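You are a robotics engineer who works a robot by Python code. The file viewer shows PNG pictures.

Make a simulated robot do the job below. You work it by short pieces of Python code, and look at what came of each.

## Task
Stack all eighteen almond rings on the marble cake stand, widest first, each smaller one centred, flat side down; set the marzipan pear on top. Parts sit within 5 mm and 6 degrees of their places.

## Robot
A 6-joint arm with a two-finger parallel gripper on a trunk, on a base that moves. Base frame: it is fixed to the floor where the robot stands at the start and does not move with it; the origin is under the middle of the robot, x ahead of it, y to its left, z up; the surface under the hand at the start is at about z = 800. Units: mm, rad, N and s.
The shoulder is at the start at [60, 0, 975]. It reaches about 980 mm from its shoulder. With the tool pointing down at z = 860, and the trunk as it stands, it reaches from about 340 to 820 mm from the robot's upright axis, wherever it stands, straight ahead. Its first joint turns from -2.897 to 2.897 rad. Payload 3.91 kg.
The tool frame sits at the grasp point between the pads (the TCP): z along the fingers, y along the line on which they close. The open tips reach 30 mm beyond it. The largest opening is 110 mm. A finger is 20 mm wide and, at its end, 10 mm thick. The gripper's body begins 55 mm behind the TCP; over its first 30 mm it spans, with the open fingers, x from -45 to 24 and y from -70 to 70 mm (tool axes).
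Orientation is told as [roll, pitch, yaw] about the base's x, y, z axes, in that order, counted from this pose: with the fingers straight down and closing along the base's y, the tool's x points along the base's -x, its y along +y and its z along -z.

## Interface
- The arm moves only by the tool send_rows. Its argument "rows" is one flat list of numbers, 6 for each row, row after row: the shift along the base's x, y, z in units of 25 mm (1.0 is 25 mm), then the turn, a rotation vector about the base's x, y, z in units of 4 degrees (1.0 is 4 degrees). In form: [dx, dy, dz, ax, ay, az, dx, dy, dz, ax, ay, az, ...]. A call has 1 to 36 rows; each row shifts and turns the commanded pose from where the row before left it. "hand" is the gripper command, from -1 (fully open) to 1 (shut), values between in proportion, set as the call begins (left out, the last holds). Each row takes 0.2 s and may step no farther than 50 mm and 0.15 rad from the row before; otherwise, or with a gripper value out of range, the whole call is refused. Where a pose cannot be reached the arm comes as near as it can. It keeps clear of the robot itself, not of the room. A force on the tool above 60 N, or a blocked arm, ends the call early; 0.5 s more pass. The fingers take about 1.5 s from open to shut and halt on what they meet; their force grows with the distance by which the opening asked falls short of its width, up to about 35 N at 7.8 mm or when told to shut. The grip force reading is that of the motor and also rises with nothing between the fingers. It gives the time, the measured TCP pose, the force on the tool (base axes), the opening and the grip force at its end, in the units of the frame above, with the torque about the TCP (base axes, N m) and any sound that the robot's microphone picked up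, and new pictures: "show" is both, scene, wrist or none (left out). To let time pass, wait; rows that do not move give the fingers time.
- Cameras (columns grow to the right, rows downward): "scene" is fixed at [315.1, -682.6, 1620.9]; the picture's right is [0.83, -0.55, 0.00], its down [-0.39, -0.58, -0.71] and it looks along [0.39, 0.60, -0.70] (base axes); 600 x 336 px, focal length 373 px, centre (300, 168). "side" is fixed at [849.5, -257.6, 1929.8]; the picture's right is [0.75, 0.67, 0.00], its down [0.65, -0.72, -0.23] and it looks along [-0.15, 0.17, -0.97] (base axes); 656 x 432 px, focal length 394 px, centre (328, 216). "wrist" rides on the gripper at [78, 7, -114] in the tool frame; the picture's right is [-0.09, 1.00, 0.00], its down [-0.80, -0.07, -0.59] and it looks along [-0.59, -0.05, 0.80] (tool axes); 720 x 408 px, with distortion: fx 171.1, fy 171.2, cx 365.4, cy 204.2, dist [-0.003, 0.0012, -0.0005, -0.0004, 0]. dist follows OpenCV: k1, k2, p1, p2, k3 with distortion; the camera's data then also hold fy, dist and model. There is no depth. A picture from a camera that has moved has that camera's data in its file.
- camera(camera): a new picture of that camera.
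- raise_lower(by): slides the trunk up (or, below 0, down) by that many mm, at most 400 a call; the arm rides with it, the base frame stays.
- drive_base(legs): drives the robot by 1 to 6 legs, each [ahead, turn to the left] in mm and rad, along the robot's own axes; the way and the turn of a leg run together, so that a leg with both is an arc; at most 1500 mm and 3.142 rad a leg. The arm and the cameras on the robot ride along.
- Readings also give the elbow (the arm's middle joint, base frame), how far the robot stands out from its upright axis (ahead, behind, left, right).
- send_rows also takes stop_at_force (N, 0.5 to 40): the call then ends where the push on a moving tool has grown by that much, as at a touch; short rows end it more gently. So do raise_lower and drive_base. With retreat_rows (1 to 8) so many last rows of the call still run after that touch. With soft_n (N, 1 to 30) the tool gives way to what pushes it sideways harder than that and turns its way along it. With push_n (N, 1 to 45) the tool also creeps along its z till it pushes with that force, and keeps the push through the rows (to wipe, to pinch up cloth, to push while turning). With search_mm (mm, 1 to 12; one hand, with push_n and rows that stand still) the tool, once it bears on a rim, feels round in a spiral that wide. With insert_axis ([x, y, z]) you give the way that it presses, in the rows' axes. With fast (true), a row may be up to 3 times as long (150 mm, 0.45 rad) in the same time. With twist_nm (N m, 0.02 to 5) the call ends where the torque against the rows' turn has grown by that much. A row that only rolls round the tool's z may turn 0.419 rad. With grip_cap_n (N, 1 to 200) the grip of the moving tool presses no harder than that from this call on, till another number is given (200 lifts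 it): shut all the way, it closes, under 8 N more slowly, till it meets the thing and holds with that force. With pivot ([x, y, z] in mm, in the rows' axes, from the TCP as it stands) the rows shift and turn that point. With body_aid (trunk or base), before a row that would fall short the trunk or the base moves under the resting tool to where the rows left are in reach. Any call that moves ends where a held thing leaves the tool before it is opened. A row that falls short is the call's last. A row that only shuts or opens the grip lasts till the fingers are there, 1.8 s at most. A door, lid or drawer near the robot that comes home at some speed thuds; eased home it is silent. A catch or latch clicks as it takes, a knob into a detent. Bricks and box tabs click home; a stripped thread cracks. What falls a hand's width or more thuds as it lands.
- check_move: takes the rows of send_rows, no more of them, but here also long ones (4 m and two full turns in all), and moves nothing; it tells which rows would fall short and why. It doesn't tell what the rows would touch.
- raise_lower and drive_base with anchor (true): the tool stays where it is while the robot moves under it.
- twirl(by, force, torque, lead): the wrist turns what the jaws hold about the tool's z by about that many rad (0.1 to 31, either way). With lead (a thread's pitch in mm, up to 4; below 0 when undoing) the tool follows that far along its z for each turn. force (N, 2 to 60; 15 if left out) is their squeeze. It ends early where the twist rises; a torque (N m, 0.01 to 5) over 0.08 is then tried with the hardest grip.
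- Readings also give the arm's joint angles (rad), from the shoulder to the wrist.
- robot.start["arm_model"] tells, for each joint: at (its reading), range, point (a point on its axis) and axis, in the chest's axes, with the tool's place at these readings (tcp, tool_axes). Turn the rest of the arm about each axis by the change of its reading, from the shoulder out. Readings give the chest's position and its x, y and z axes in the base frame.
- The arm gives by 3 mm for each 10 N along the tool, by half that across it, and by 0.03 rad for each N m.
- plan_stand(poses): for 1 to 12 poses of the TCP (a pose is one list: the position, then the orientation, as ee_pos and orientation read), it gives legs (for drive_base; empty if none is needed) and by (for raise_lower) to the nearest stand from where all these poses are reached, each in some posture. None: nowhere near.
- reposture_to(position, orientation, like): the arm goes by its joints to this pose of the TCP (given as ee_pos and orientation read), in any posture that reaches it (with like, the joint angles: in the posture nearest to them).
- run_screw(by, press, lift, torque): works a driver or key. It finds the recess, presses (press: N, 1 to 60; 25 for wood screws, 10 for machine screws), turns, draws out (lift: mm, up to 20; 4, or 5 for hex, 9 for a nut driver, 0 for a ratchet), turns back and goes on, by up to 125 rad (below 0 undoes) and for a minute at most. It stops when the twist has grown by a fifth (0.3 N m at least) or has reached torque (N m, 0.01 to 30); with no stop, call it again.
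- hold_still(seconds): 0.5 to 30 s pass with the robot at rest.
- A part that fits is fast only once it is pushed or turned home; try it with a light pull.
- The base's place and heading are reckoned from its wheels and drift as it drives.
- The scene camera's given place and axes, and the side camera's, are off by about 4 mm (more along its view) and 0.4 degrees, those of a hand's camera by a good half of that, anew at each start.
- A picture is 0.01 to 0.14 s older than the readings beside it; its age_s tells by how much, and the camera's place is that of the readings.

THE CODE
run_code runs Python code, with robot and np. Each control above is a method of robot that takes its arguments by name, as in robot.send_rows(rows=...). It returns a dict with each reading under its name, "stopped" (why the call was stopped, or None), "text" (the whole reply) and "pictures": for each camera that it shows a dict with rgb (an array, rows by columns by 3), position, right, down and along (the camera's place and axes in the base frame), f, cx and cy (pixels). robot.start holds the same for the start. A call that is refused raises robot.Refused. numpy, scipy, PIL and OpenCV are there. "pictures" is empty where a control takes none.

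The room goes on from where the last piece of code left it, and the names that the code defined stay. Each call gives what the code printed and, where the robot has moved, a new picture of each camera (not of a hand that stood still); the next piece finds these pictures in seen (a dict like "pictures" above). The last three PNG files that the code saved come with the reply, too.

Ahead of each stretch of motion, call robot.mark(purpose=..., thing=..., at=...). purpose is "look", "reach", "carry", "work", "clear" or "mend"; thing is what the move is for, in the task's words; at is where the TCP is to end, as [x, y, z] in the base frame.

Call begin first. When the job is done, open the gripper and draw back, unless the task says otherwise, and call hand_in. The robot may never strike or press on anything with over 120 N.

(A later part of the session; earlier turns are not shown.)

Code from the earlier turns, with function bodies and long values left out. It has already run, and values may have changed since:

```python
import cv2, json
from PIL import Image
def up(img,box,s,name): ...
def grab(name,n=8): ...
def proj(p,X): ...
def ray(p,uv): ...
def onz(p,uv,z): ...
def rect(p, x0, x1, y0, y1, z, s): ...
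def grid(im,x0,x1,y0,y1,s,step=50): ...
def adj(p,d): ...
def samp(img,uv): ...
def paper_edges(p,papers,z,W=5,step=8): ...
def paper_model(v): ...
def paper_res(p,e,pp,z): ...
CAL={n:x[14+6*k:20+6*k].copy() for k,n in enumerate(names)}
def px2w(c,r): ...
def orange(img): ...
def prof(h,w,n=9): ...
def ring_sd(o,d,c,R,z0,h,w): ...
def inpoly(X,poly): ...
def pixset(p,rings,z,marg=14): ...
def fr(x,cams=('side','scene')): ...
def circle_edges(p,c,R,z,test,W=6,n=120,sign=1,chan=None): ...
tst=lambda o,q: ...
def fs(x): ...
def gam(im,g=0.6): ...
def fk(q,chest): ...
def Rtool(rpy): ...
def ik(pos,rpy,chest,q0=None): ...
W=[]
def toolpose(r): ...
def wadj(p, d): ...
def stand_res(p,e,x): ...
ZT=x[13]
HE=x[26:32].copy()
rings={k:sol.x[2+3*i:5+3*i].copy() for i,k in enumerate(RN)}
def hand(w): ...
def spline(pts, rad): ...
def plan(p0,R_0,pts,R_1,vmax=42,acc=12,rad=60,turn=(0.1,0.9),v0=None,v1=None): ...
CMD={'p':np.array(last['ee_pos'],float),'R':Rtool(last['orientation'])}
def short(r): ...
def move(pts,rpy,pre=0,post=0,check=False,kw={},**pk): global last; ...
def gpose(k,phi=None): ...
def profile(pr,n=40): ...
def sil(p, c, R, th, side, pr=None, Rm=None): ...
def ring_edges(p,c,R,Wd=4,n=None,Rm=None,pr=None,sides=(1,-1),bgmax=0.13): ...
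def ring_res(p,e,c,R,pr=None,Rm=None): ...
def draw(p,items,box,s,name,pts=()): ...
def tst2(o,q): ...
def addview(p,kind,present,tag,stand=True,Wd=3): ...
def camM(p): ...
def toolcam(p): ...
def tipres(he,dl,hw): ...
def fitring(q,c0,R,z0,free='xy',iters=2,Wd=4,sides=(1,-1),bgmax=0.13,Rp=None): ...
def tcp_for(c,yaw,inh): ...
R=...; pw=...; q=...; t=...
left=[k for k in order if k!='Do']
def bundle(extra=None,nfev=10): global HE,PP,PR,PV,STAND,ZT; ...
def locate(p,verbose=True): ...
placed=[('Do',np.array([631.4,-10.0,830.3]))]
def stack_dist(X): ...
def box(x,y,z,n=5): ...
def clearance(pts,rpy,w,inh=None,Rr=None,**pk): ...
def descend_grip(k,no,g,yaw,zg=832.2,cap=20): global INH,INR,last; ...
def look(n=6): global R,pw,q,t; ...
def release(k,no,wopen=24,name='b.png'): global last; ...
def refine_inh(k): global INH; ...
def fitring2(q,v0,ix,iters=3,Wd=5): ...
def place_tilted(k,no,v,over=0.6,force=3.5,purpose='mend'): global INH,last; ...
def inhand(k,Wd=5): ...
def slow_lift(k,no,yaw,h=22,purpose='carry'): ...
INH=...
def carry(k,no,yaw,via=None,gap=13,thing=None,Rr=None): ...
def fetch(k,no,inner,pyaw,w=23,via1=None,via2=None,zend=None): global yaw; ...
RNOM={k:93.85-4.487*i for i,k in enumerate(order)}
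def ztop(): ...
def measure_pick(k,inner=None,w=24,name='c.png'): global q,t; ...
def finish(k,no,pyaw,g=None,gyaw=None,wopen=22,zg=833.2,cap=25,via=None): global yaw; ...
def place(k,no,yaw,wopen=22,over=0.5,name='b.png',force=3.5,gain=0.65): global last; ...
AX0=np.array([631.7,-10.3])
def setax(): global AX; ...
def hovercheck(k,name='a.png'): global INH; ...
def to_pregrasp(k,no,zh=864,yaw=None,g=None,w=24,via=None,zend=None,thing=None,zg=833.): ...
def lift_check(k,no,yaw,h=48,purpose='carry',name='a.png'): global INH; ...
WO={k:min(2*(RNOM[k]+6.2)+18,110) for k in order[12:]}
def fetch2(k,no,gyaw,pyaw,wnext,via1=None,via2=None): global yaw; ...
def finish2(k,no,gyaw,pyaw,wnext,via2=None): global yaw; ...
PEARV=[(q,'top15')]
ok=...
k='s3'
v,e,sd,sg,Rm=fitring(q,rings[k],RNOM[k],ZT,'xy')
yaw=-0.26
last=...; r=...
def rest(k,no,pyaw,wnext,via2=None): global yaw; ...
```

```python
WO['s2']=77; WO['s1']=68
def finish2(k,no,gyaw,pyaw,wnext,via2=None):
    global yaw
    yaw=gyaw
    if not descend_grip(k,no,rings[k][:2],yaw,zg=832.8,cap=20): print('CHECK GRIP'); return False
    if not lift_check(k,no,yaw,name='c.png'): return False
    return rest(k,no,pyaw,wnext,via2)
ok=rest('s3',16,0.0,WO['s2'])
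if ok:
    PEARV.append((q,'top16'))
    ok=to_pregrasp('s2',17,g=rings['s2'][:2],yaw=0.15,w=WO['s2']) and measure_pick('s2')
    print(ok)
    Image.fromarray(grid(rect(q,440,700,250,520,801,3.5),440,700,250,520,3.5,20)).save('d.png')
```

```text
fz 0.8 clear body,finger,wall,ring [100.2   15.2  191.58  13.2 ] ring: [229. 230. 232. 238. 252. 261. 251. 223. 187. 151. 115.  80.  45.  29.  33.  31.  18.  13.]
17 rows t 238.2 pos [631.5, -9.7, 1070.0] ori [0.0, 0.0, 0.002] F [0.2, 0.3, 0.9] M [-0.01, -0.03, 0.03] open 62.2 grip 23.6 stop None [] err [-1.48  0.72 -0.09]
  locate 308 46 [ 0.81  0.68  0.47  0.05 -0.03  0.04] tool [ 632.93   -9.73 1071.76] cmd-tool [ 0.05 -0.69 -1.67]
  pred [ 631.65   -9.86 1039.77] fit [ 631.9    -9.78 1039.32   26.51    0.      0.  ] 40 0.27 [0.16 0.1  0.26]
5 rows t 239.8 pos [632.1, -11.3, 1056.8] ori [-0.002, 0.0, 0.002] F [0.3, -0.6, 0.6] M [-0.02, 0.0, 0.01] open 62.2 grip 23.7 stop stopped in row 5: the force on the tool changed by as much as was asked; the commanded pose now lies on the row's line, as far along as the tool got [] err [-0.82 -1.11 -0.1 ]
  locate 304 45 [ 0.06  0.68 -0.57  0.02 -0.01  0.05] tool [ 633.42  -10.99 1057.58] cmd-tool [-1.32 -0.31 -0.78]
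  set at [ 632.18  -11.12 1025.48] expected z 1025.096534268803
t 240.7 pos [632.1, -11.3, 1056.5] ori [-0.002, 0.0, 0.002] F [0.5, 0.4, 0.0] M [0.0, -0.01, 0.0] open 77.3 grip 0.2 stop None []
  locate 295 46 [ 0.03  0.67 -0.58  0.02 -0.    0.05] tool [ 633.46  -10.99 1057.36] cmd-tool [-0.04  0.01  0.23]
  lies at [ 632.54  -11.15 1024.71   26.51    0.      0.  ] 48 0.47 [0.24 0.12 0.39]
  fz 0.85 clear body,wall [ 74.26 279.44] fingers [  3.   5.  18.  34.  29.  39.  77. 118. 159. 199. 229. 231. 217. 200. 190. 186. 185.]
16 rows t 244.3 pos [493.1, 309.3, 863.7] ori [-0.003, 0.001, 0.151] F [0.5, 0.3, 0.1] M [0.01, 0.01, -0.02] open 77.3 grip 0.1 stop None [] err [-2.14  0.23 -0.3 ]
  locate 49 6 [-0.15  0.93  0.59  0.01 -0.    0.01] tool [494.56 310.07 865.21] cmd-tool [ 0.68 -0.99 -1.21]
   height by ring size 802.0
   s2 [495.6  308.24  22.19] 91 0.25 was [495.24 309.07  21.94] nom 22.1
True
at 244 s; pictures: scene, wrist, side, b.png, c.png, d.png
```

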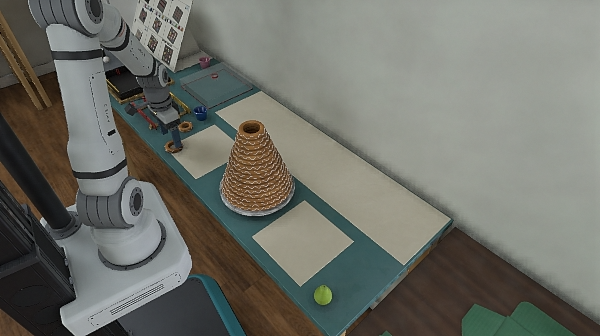

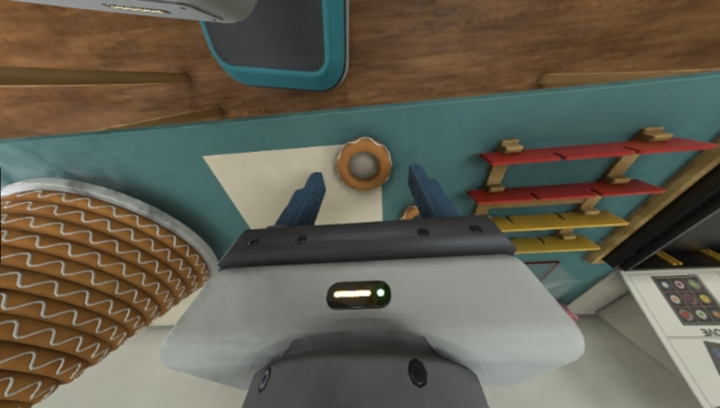

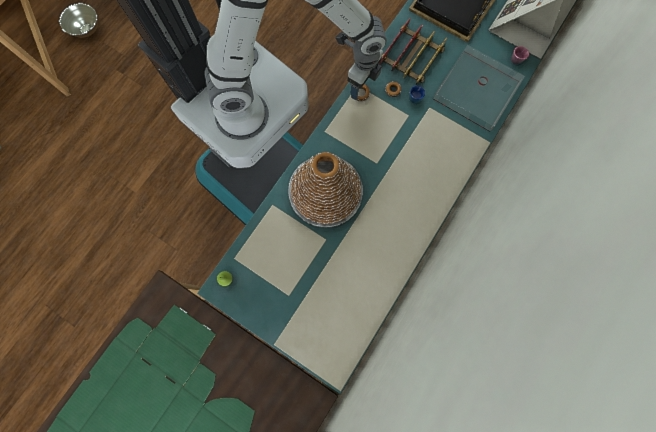

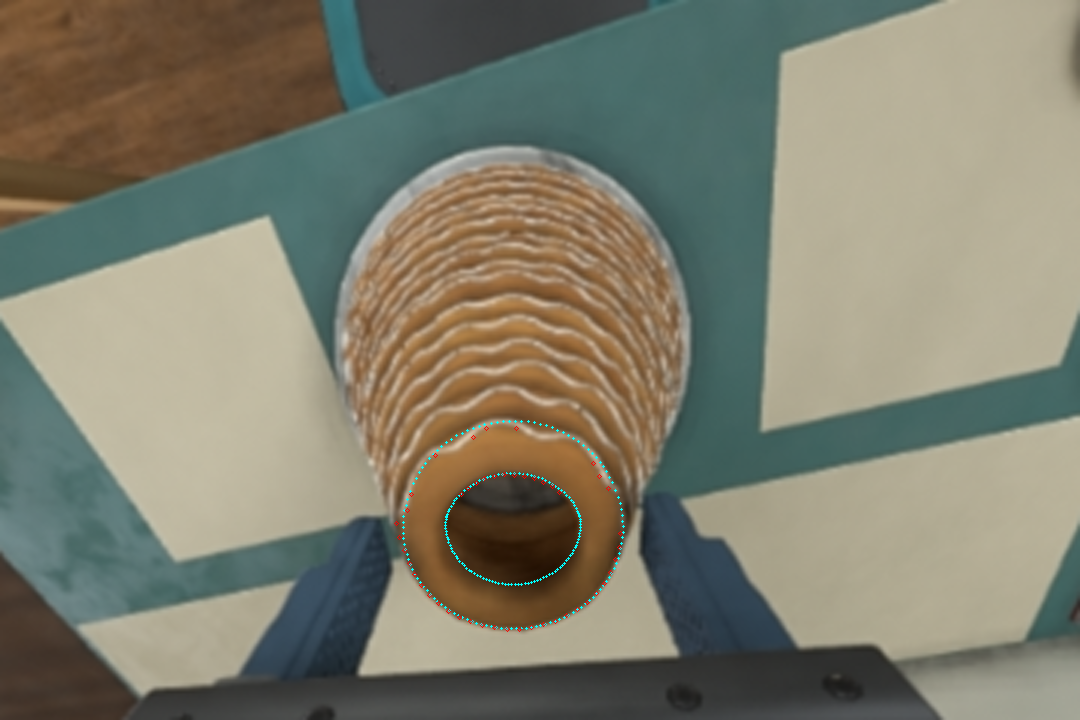

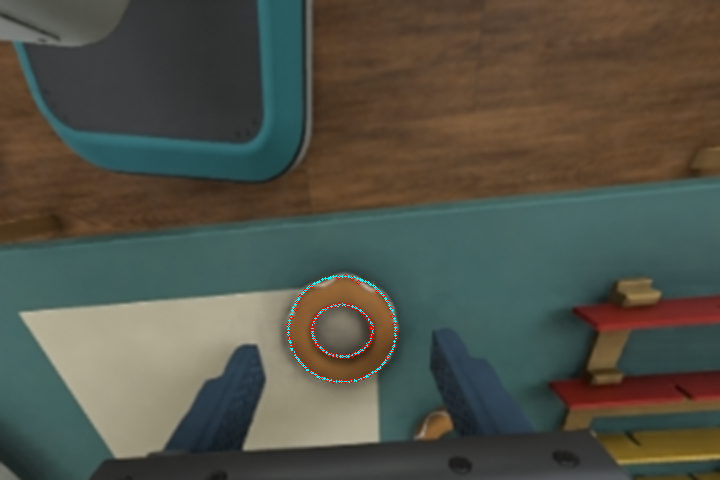

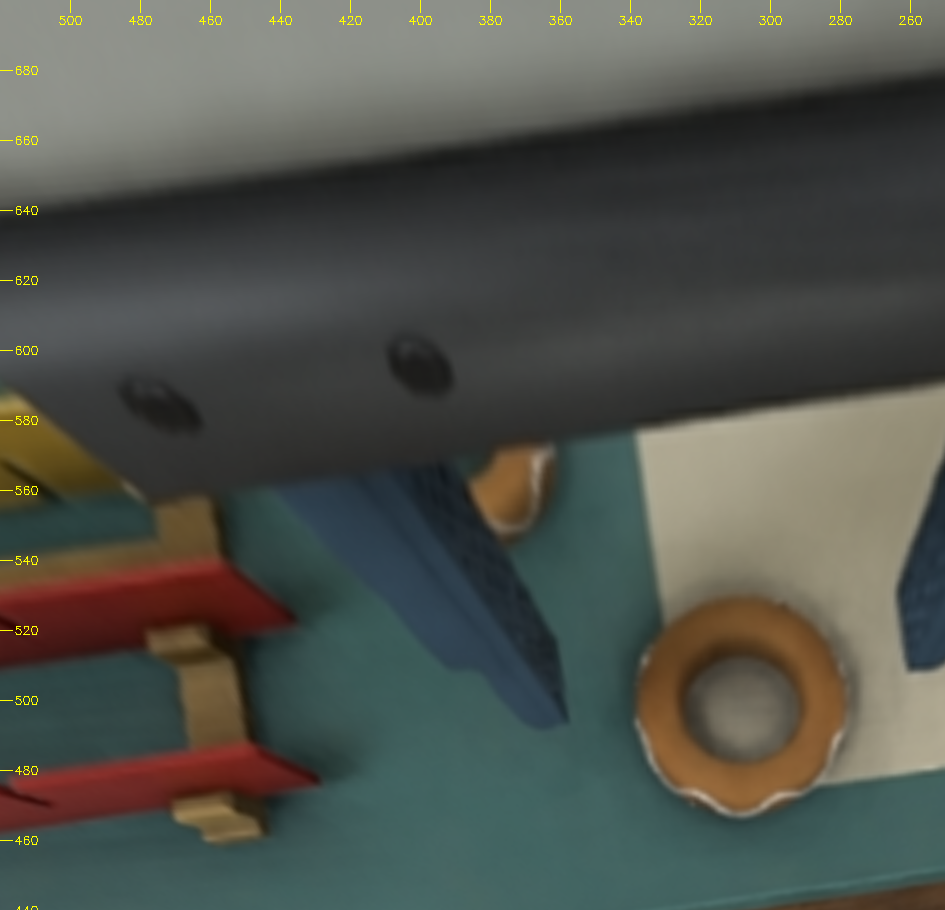

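```python
STACKV=[q]
ok=finish2('s2',17,0.15,0.0,WO['s1']); print(ok)
if ok:
    PEARV.append((q,'top17'))
    a=grid(rect(adj(grab('side',8),CAL['side']),480,700,300,520,803,3.5),480,700,300,520,3.5,20); b=grid(rect(wadj(W[1][0],HE),480,700,300,520,803,3.5),480,700,300,520,3.5,20)
    Image.fromarray(np.hstack([a,b])).save('d.png')
```

```text
step [  1.04  -1.83 -31.6 ]
6 rows t 246.1 pos [494.3, 306.7, 832.1] ori [-0.003, 0.001, 0.151] F [-0.2, -0.3, 0.3] M [-0.04, -0.02, 0.03] open 77.3 grip 0.1 stop None [] err [-1.3  -1.54 -0.7 ]
t 247.7 pos [494.4, 306.8, 832.6] ori [-0.003, 0.001, 0.151] F [0.0, 0.7, 0.5] M [0.02, -0.01, -0.03] open 58.1 grip 20.4 stop None []
  locate 43 0 [ 0.94  0.29 -0.06  0.01 -0.    0.02] tool [496.11 307.89 833.73] cmd-tool [-0.51  0.35 -0.93]
  held [496.02 307.64 800.41  22.12   0.     0.  ] 81 0.327534296938355 INH [ 0.07 -0.13 33.32]
6 rows t 249.2 pos [493.4, 307.5, 880.1] ori [-0.003, -0.001, 0.151] F [-0.4, -0.2, -0.8] M [0.02, -0.01, 0.0] open 58.1 grip 20.2 stop None [] err [-2.71 -0.39 -1.63]
  locate 55 10 [ 1.37 -0.06  0.86  0.   -0.02 -0.  ] tool [495.32 308.66 881.62] cmd-tool [ 0.79 -0.77  0.12]
  pred [495.26 308.45 848.3 ] fit [495.67 308.72 847.58  22.12   0.04  -2.28] 84 0.41 [0.33 0.09 0.51 0.7  0.57] inh [-0.38  0.08 34.03]
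  fz 0.8 clear body,finger,wall,ring [101.78  16.78 281.06  13.1 ] ring: [211. 211. 214. 220. 234. 246. 243. 222. 189. 154. 119.  84.  50.  29.  33.  31.  18.  13.]
17 rows t 252.9 pos [631.8, -12.0, 1083.9] ori [-0.002, -0.001, 0.0] F [1.4, 0.2, -0.5] M [0.0, -0.03, 0.02] open 57.6 grip 19.0 stop None [] err [ 0.06 -1.47 -0.97]
  locate 317 46 [ 0.4  -0.03 -1.05  0.09 -0.    0.01] tool [ 632.96  -10.9  1084.01] cmd-tool [-1.21  0.38  0.87]
  pred [ 633.13  -11.02 1050.33] fit [ 635.07  -11.11 1047.88   22.12    0.      0.  ] 36 0.47 [0.55 0.17 0.72]
False
at 253 s; pictures: scene, wrist, side, c.png, a.png
```

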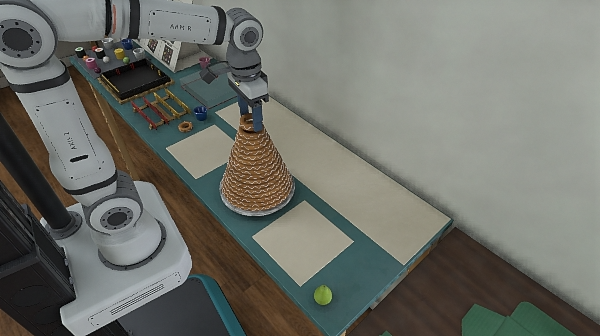

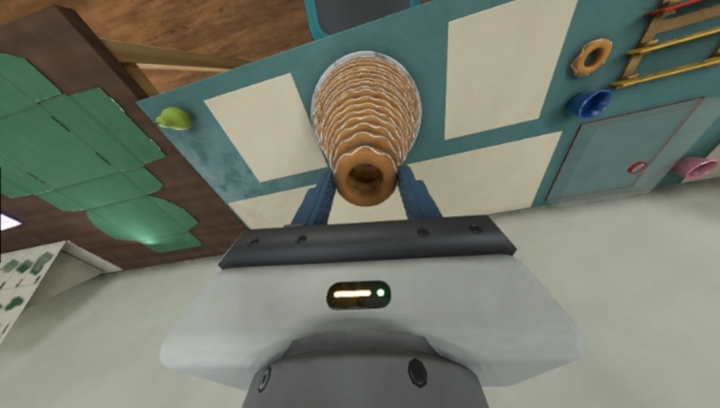

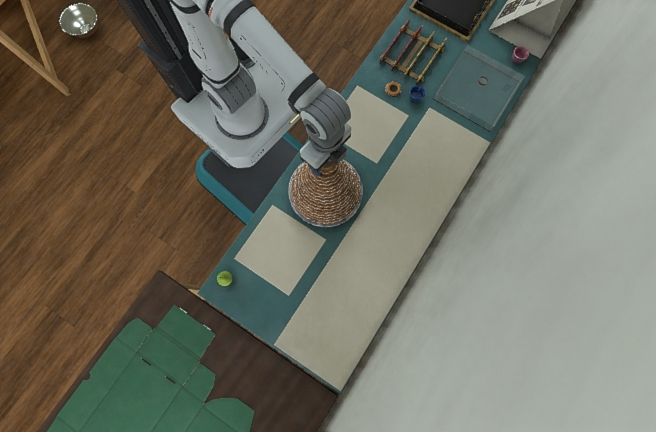

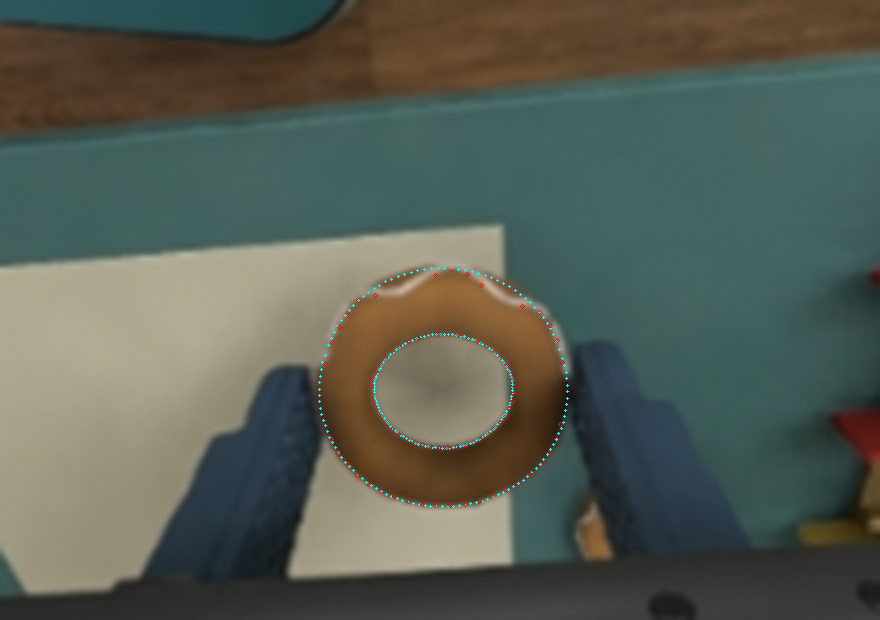

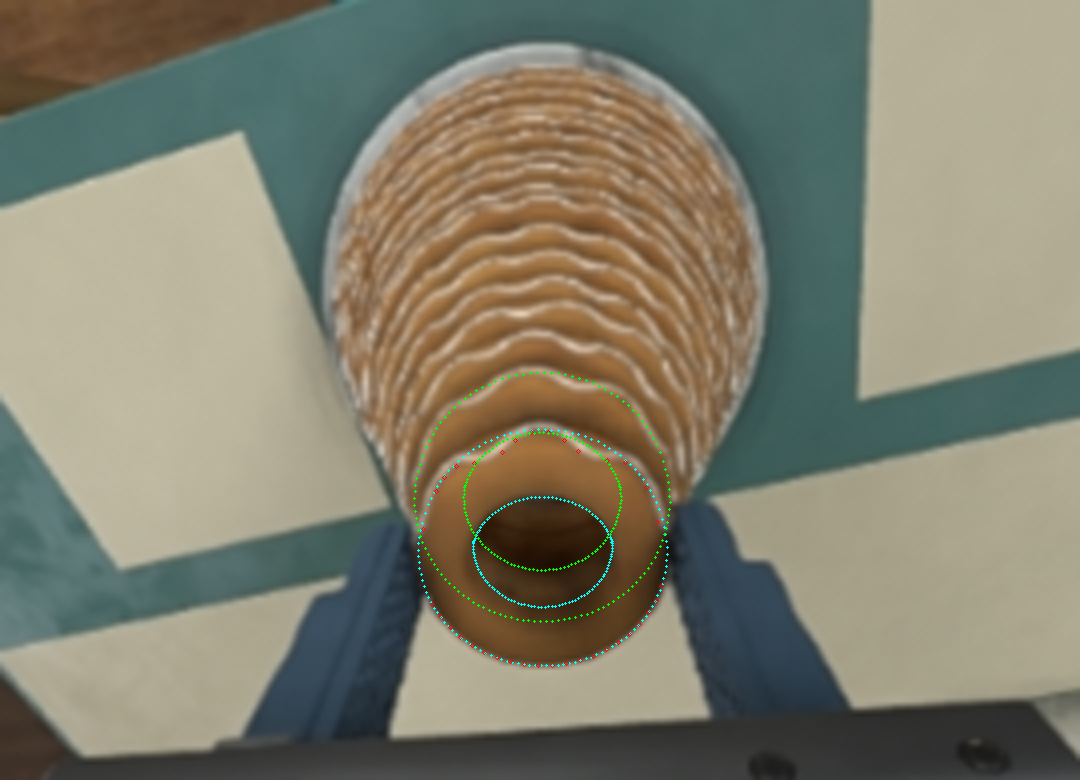

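```python
def hovercheck(k,name='a.png'):
    look(8); c=t+R@INH
    v,e,sd,sg,Rm=fitring2(q,[*c,rings[k][2],0,0],[0,1],Wd=2.5,iters=2); print('  pred',c,'fit',v,len(e),round(sd,2),sg)
    kk,cc=placed[-1]; u=proj(q,c); x0=int(np.clip(u[0]-110,0,720-220))
    draw(q,[(c,rings[k][2],None,e,(0,255,255)),(cc,rings[kk][2],None,None,(0,255,0))],(x0,40,x0+220,235),5,name)
    return np.linalg.norm(v[:2]-c[:2])<1.3 and len(e)>18 and sd<1.1
def release(k,no,wopen=24,name='b.png'):
    global last
    c=t+R@INH
    robot.mark(purpose='clear',thing='almond ring %d'%no,at=(t+[0,0,30]).tolist())
    r=robot.send_rows(rows=[0]*6,hand=hand(wopen)); print(short(r)); last=r
    look(8); z=0.5*(c[2]+ztop())
    v,e,sd,sg,Rm=fitring(q,c,rings[k][2],z,'xy',Wd=2.5,iters=2); print('  lies at',v,len(e),round(sd,2),sg)
    placed.append((k,(v[:3]+c)/2)); left.remove(k)
    u=proj(q,c); x0=int(np.clip(u[0]-110,0,720-220))
    draw(q,[(np.r_[AX0,z],rings[k][2],None,e,(0,255,255))],(x0,40,x0+220,235),5,name)
    return True
ok=place('s2',17,yaw,wopen=WO['s1'],over=0.3); print(ok)
if ok:
    PEARV.append((q,'top17'))
    a=grid(rect(adj(grab('side',8),CAL['side']),480,700,300,520,803,3.5),480,700,300,520,3.5,20); b=grid(rect(q,480,700,300,520,803,3.5),480,700,300,520,3.5,20)
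    Image.fromarray(np.hstack([a,b])).save('d.png')
```

```text
5 rows t 254.3 pos [631.8, -11.7, 1071.2] ori [-0.002, -0.001, 0.0] F [-0.3, -0.4, 0.6] M [0.0, 0.03, -0.01] open 57.6 grip 18.7 stop None [] err [-0.36 -1.1  -0.37]
  locate 315 47 [ 0.58 -0.14 -0.5  -0.04 -0.02 -0.08] tool [ 632.52  -11.71 1072.15] cmd-tool [-0.37  1.12 -0.58]
  set at [ 632.69  -11.81 1038.47] expected z 1038.196445478642
t 254.8 pos [631.6, -11.7, 1071.2] ori [-0.002, -0.002, 0.0] F [0.3, -0.8, 0.9] M [0.0, -0.01, 0.02] open 67.7 grip 0.0 stop None []
  locate 311 48 [ 0.68 -0.14 -0.53 -0.04 -0.02 -0.09] tool [ 632.46  -11.74 1072.14] cmd-tool [0.06 0.02 0.  ]
  lies at [ 631.57  -11.32 1038.33   22.12    0.      0.  ] 38 0.49 [0.15 0.15]
True
at 255 s; pictures: scene, wrist, side, b.png, d.png
```

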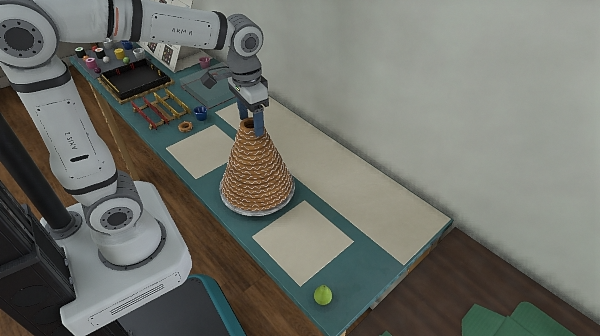

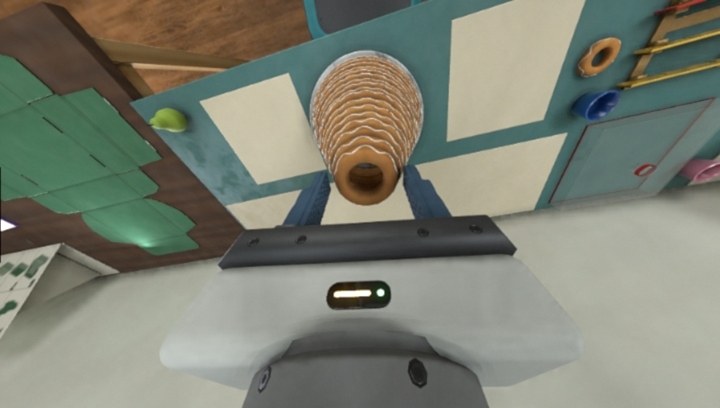

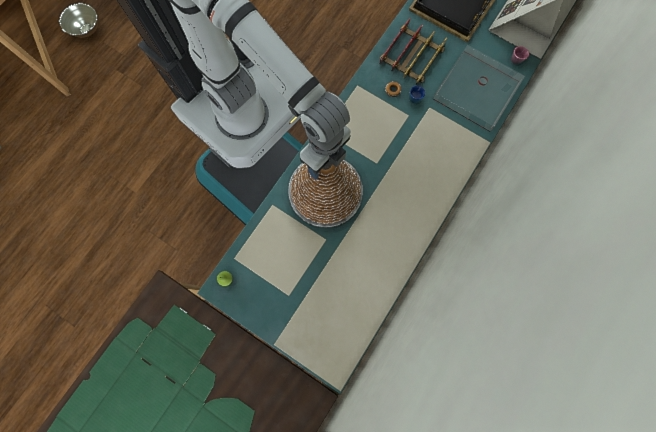

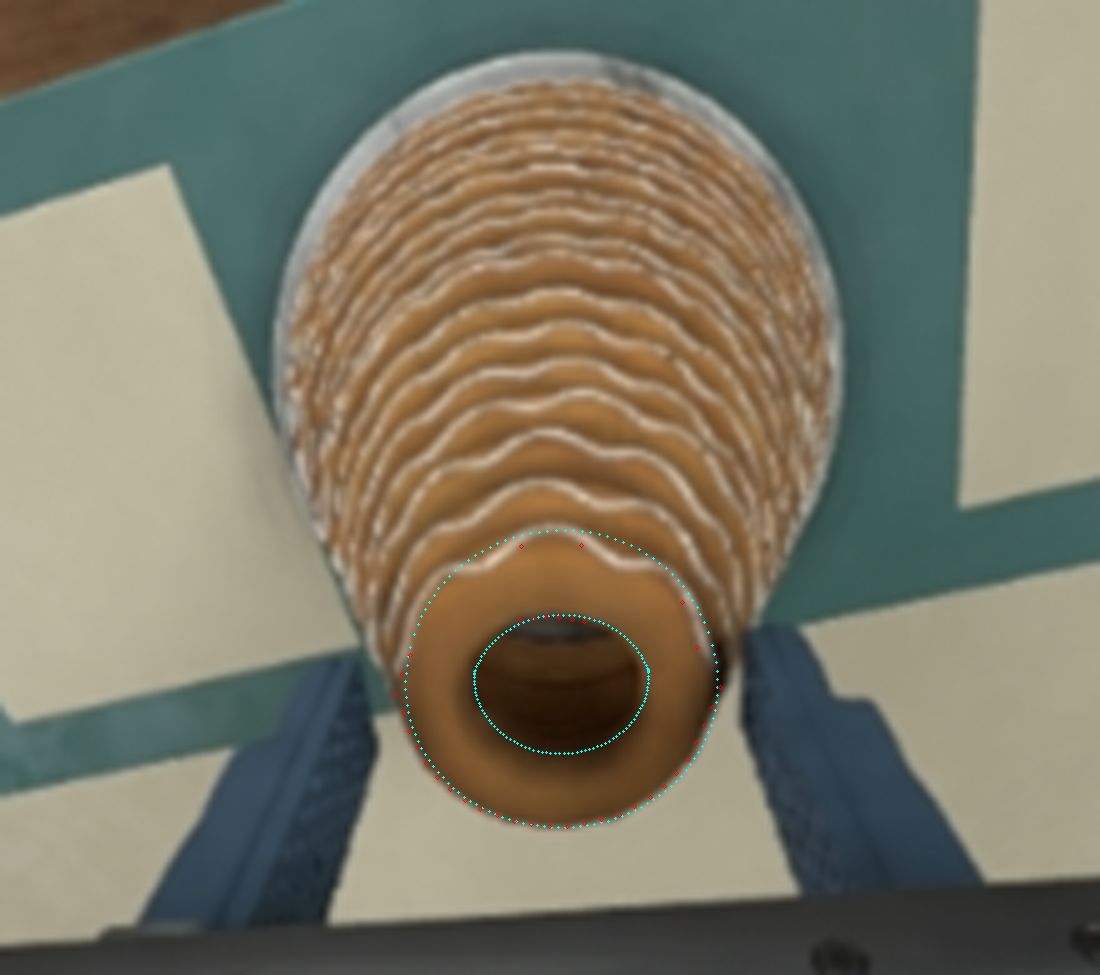

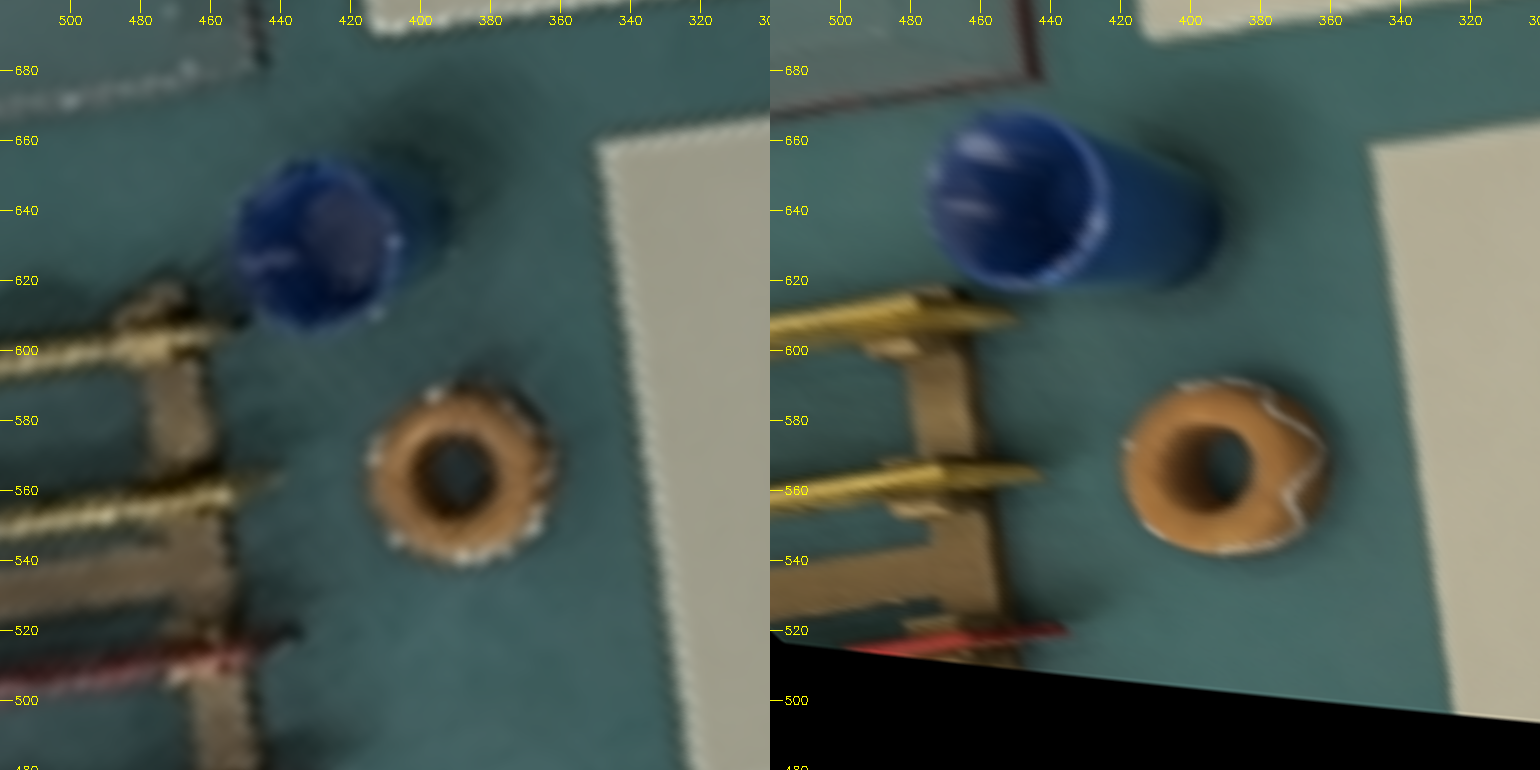

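```python
rings['s1']=np.array([565.3,386.2,RNOM['s1']])
ok=to_pregrasp('s1',18,g=rings['s1'][:2],yaw=0.6,w=WO['s1'],zh=868) and measure_pick('s1')
print(ok); STACKV.append(q)
im=grid(rect(q,480,700,300,520,801,3.5),480,700,300,520,3.5,20)
for sg in(1,-1):
    pts=np.array([np.r_[rings['s1'][:2],0]+Rtool([0,0,0.6])@np.array([xx,sg*yy,0]) for xx,yy in((10,34),(10,44),(-10,44),(-10,34))])
    cv2.polylines(im,[np.stack([(520-pts[:,1])*3.5,(700-pts[:,0])*3.5],1).astype(np.int32)],True,(255,0,255),1)
Image.fromarray(im).save('d.png')
```

```text
fz 0.85 clear body,wall [ 75.74 271.3 ] fingers [  4.   5.  18.  34.  30.  42.  79. 119. 158. 197. 236. 272. 292. 287. 271. 258. 250. 246. 246.]
18 rows t 258.8 pos [563.2, 385.4, 867.4] ori [-0.003, 0.0, 0.599] F [-0.4, 0.4, -0.4] M [0.02, -0.03, 0.01] open 67.7 grip 0.0 stop None [] err [-2.1 -0.8 -0.6]
  locate 114 0 [ 1.44  1.24  1.05  0.01 -0.02  0.02] tool [564.25 386.19 868.79] cmd-tool [ 1.05  0.01 -0.79]
   height by ring size 801.5
   s1 [565.42 385.69  17.35] 87 0.31 was [565.3  386.2   17.57] nom 17.6
True
at 259 s; pictures: scene, wrist, side, c.png, d.png
```

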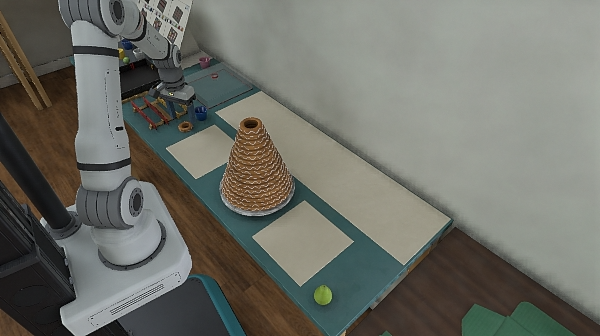

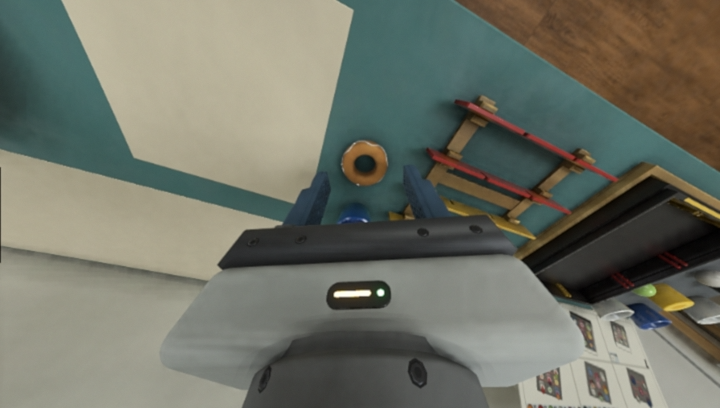

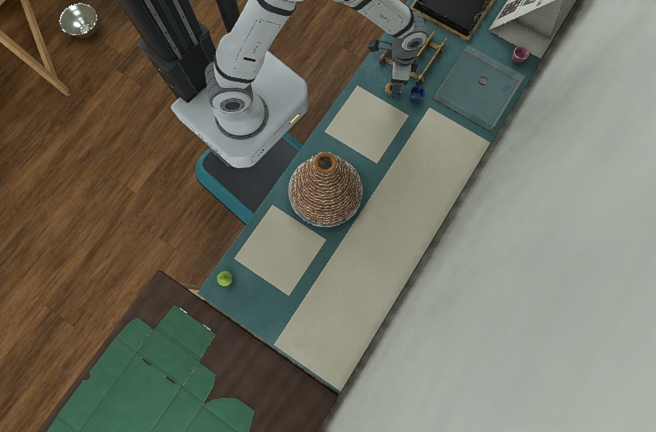

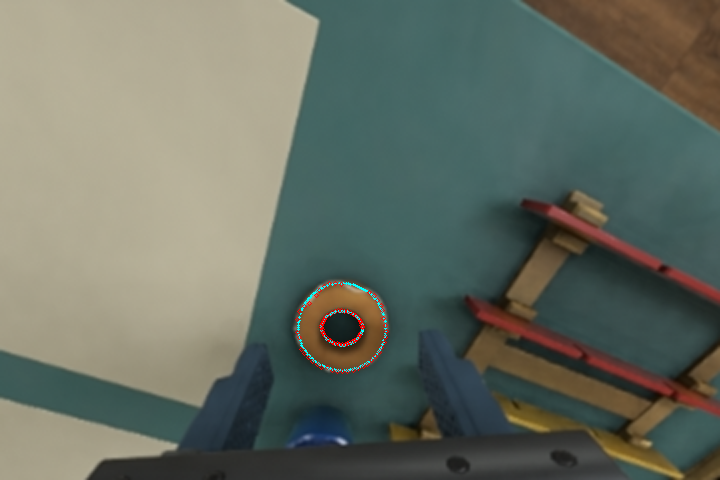

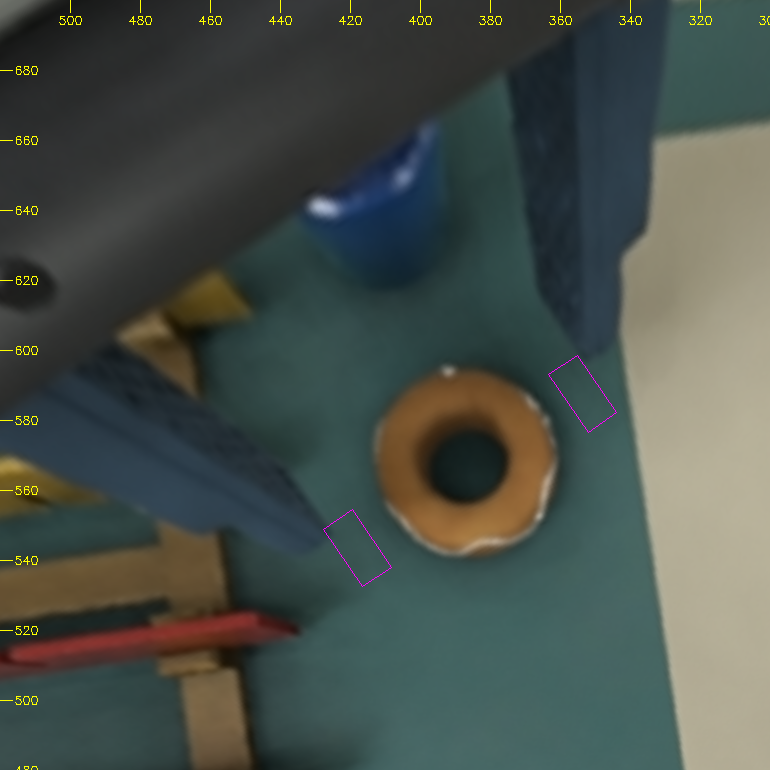

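```python
def lift_check(k,no,yaw,h=48,purpose='carry',name='a.png'):
    w0=last['opening']
    robot.mark(purpose=purpose,thing='almond ring %d'%no,at=(CMD['p']+[0,0,h]).tolist())
    r=move([CMD['p']+[0,0,h]],[0,0,yaw],vmax=20,acc=6,v0=4,v1=5)
    if r['stopped'] or abs(r['opening']-w0)>1.2 or r['grip_force']<8: print('LOST?'); look(); return False
    v,e,Rm=inhand(k,Wd=4); n=R.T@(v[:3]-t); c=t+R@INH
    ok=np.linalg.norm(n-INH)<2.8 and np.hypot(v[4],v[5])<4
    u=proj(q,v[:3]); x0=int(np.clip(u[0]-110,0,500)); draw(q,[(c,v[3],None,e,(0,255,255))],(x0,80,x0+220,235),4,name)
    if not ok: print('SLIPPED?')
    return ok
ok=finish2('s1',18,0.6,0.0,62); print(ok)
```

```text
step [  1.16  -0.5  -35.43]
6 rows t 260.9 pos [565.3, 387.0, 831.7] ori [-0.001, -0.002, 0.599] F [0.2, 0.3, -0.2] M [-0.01, 0.01, 0.02] open 67.7 grip 0.1 stop None [] err [-0.12  1.31 -1.1 ]
t 262.7 pos [565.1, 386.7, 831.7] ori [-0.001, -0.002, 0.599] F [-0.1, -0.8, 1.5] M [0.01, 0.01, 0.01] open 48.6 grip 20.3 stop None []
  locate 101 0 [ 0.38  0.84  0.14  0.03 -0.   -0.03] tool [564.47 386.54 833.84] cmd-tool [ 0.95 -0.85 -1.04]
  held [565.22 386.79 800.41  17.46   0.     0.  ] 50 0.401006666447455 INH [-0.72 -0.13 33.43]
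6 rows t 264.3 pos [563.8, 384.9, 878.7] ori [-0.001, -0.002, 0.599] F [-0.9, -0.1, -0.3] M [-0.01, 0.01, 0.0] open 48.6 grip 20.2 stop None [] err [-0.67 -1.64 -3.14]
  locate 129 0 [ 0.55  1.01  0.14  0.   -0.   -0.01] tool [564.98 385.52 881.01] cmd-tool [-0.51  1.02  0.83]
  pred [565.73 385.75 847.58] fit [563.45 384.62 851.24  17.46  -0.23  -0.31] 72 0.21 [0.19 0.12 0.35 0.34 0.32] inh [ 1.79  0.21 29.77]
SLIPPED?
False
at 264 s; pictures: scene, wrist, side, c.png
```

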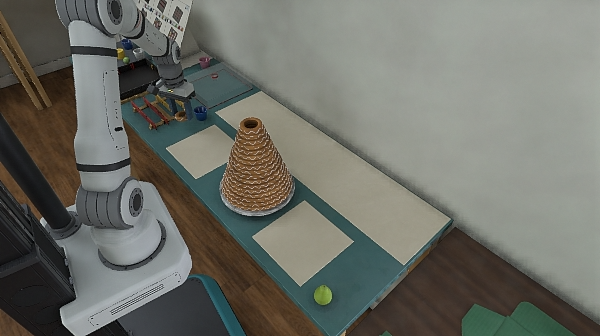

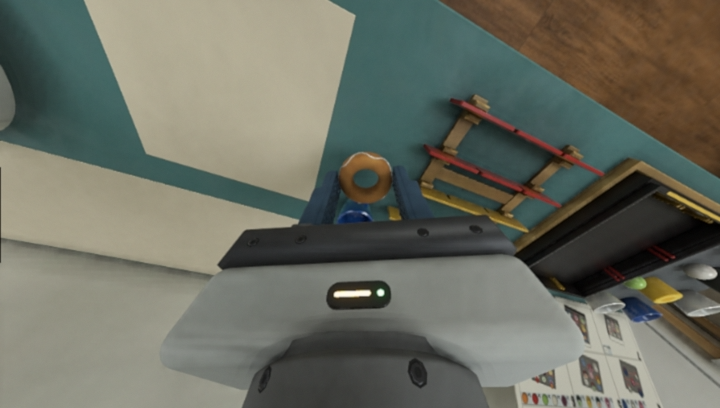

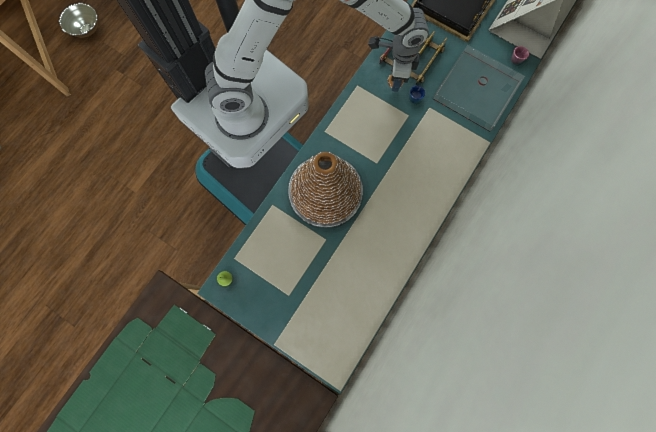

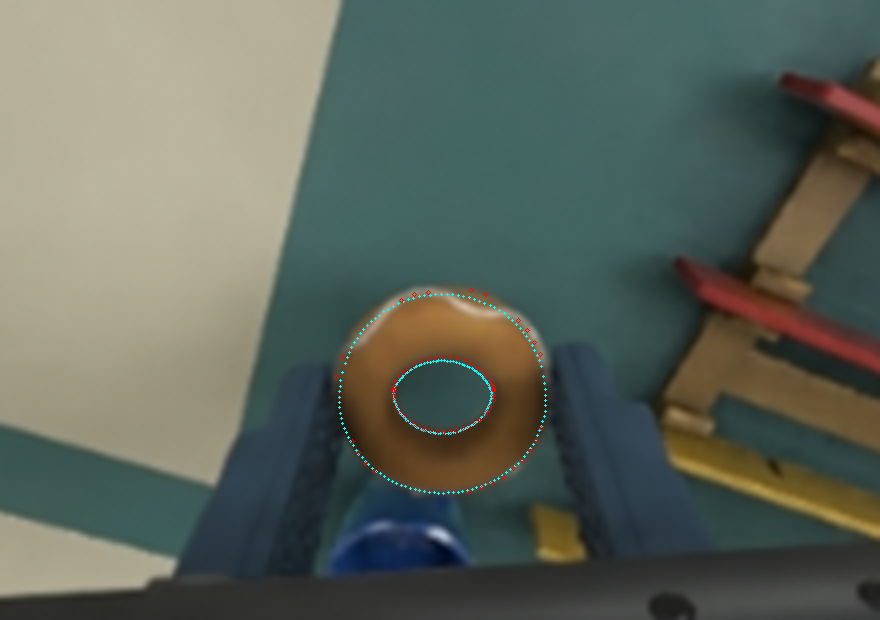

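```python
k='s1'
for zz in(30,32,33.4):
    c=t+R@np.array([0,0,zz]); v,e,sd,sg,Rm=fitring(q,c,rings[k][2],c[2],'xyR'); print(zz,R.T@(v[:3]-t),v[3],sd)
c=t+R@np.array([0,0,32.]); v,e,sd,sg,Rm=fitring(q,c,rings[k][2],c[2],'xyR'); INH=R.T@(v[:3]-t); rings[k][2]=v[3]
ok=rest('s1',18,0.0,62); print(ok)
```

```text
30 [ 1.67  0.24 30.  ] 17.49418178408677 0.23060245500876236
32 [ 0.58  0.16 32.  ] 17.68215671683519 0.23752656690360793
33.4 [-0.18  0.08 33.4 ] 17.816860216219467 0.2556384301022795
  fz 0.65 clear body,finger,wall,ring [ 99.95  14.95 271.71  12.95] ring: [270. 270. 272. 278. 290. 292. 273. 241. 205. 169. 133.  97.  62.  29.  30.  31.  18.  13.]
17 rows t 268.0 pos [631.1, -10.1, 1093.4] ori [0.002, -0.002, 0.003] F [-0.1, 0.1, -0.4] M [0.0, 0.01, -0.02] open 48.6 grip 20.3 stop None [] err [-1.31  0.74 -2.95]
  locate 329 44 [ 0.99  0.8  -1.52  0.06 -0.01  0.02] tool [ 631.81   -9.69 1095.34] cmd-tool [ 0.6  -1.15  1.01]
  pred [ 631.25   -9.52 1063.34] fit [ 631.08   -9.75 1063.34   17.68    0.      0.  ] 29 0.26 [0.09 0.1 ]
5 rows t 269.4 pos [632.4, -10.1, 1083.0] ori [0.002, 0.0, 0.003] F [0.4, -0.1, 1.1] M [-0.01, 0.03, 0.0] open 48.6 grip 20.3 stop None [] err [ 0.22  0.35 -0.05]
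  locate 326 47 [ 1.09 -0.07 -1.14  0.11 -0.04  0.05] tool [ 634.19   -9.74 1083.61] cmd-tool [-2.01 -0.7  -0.56]
  set at [ 633.64   -9.58 1051.61] expected z 1051.3513559848261
t 270.1 pos [632.5, -11.4, 1082.6] ori [0.0, 0.0, 0.003] F [0.0, 0.8, -0.4] M [0.02, -0.03, 0.01] open 62.7 grip 0.1 stop None []
  locate 317 46 [ 1.11  0.03  0.02 -0.03 -0.    0.1 ] tool [ 633.39  -10.74 1083.33] cmd-tool [0.8  1.   0.28]
  lies at [ 632.82  -10.51 1051.48   17.68    0.      0.  ] 30 0.25 [0.08 0.08]
True
at 270 s; pictures: scene, wrist, side, a.png, b.png
```

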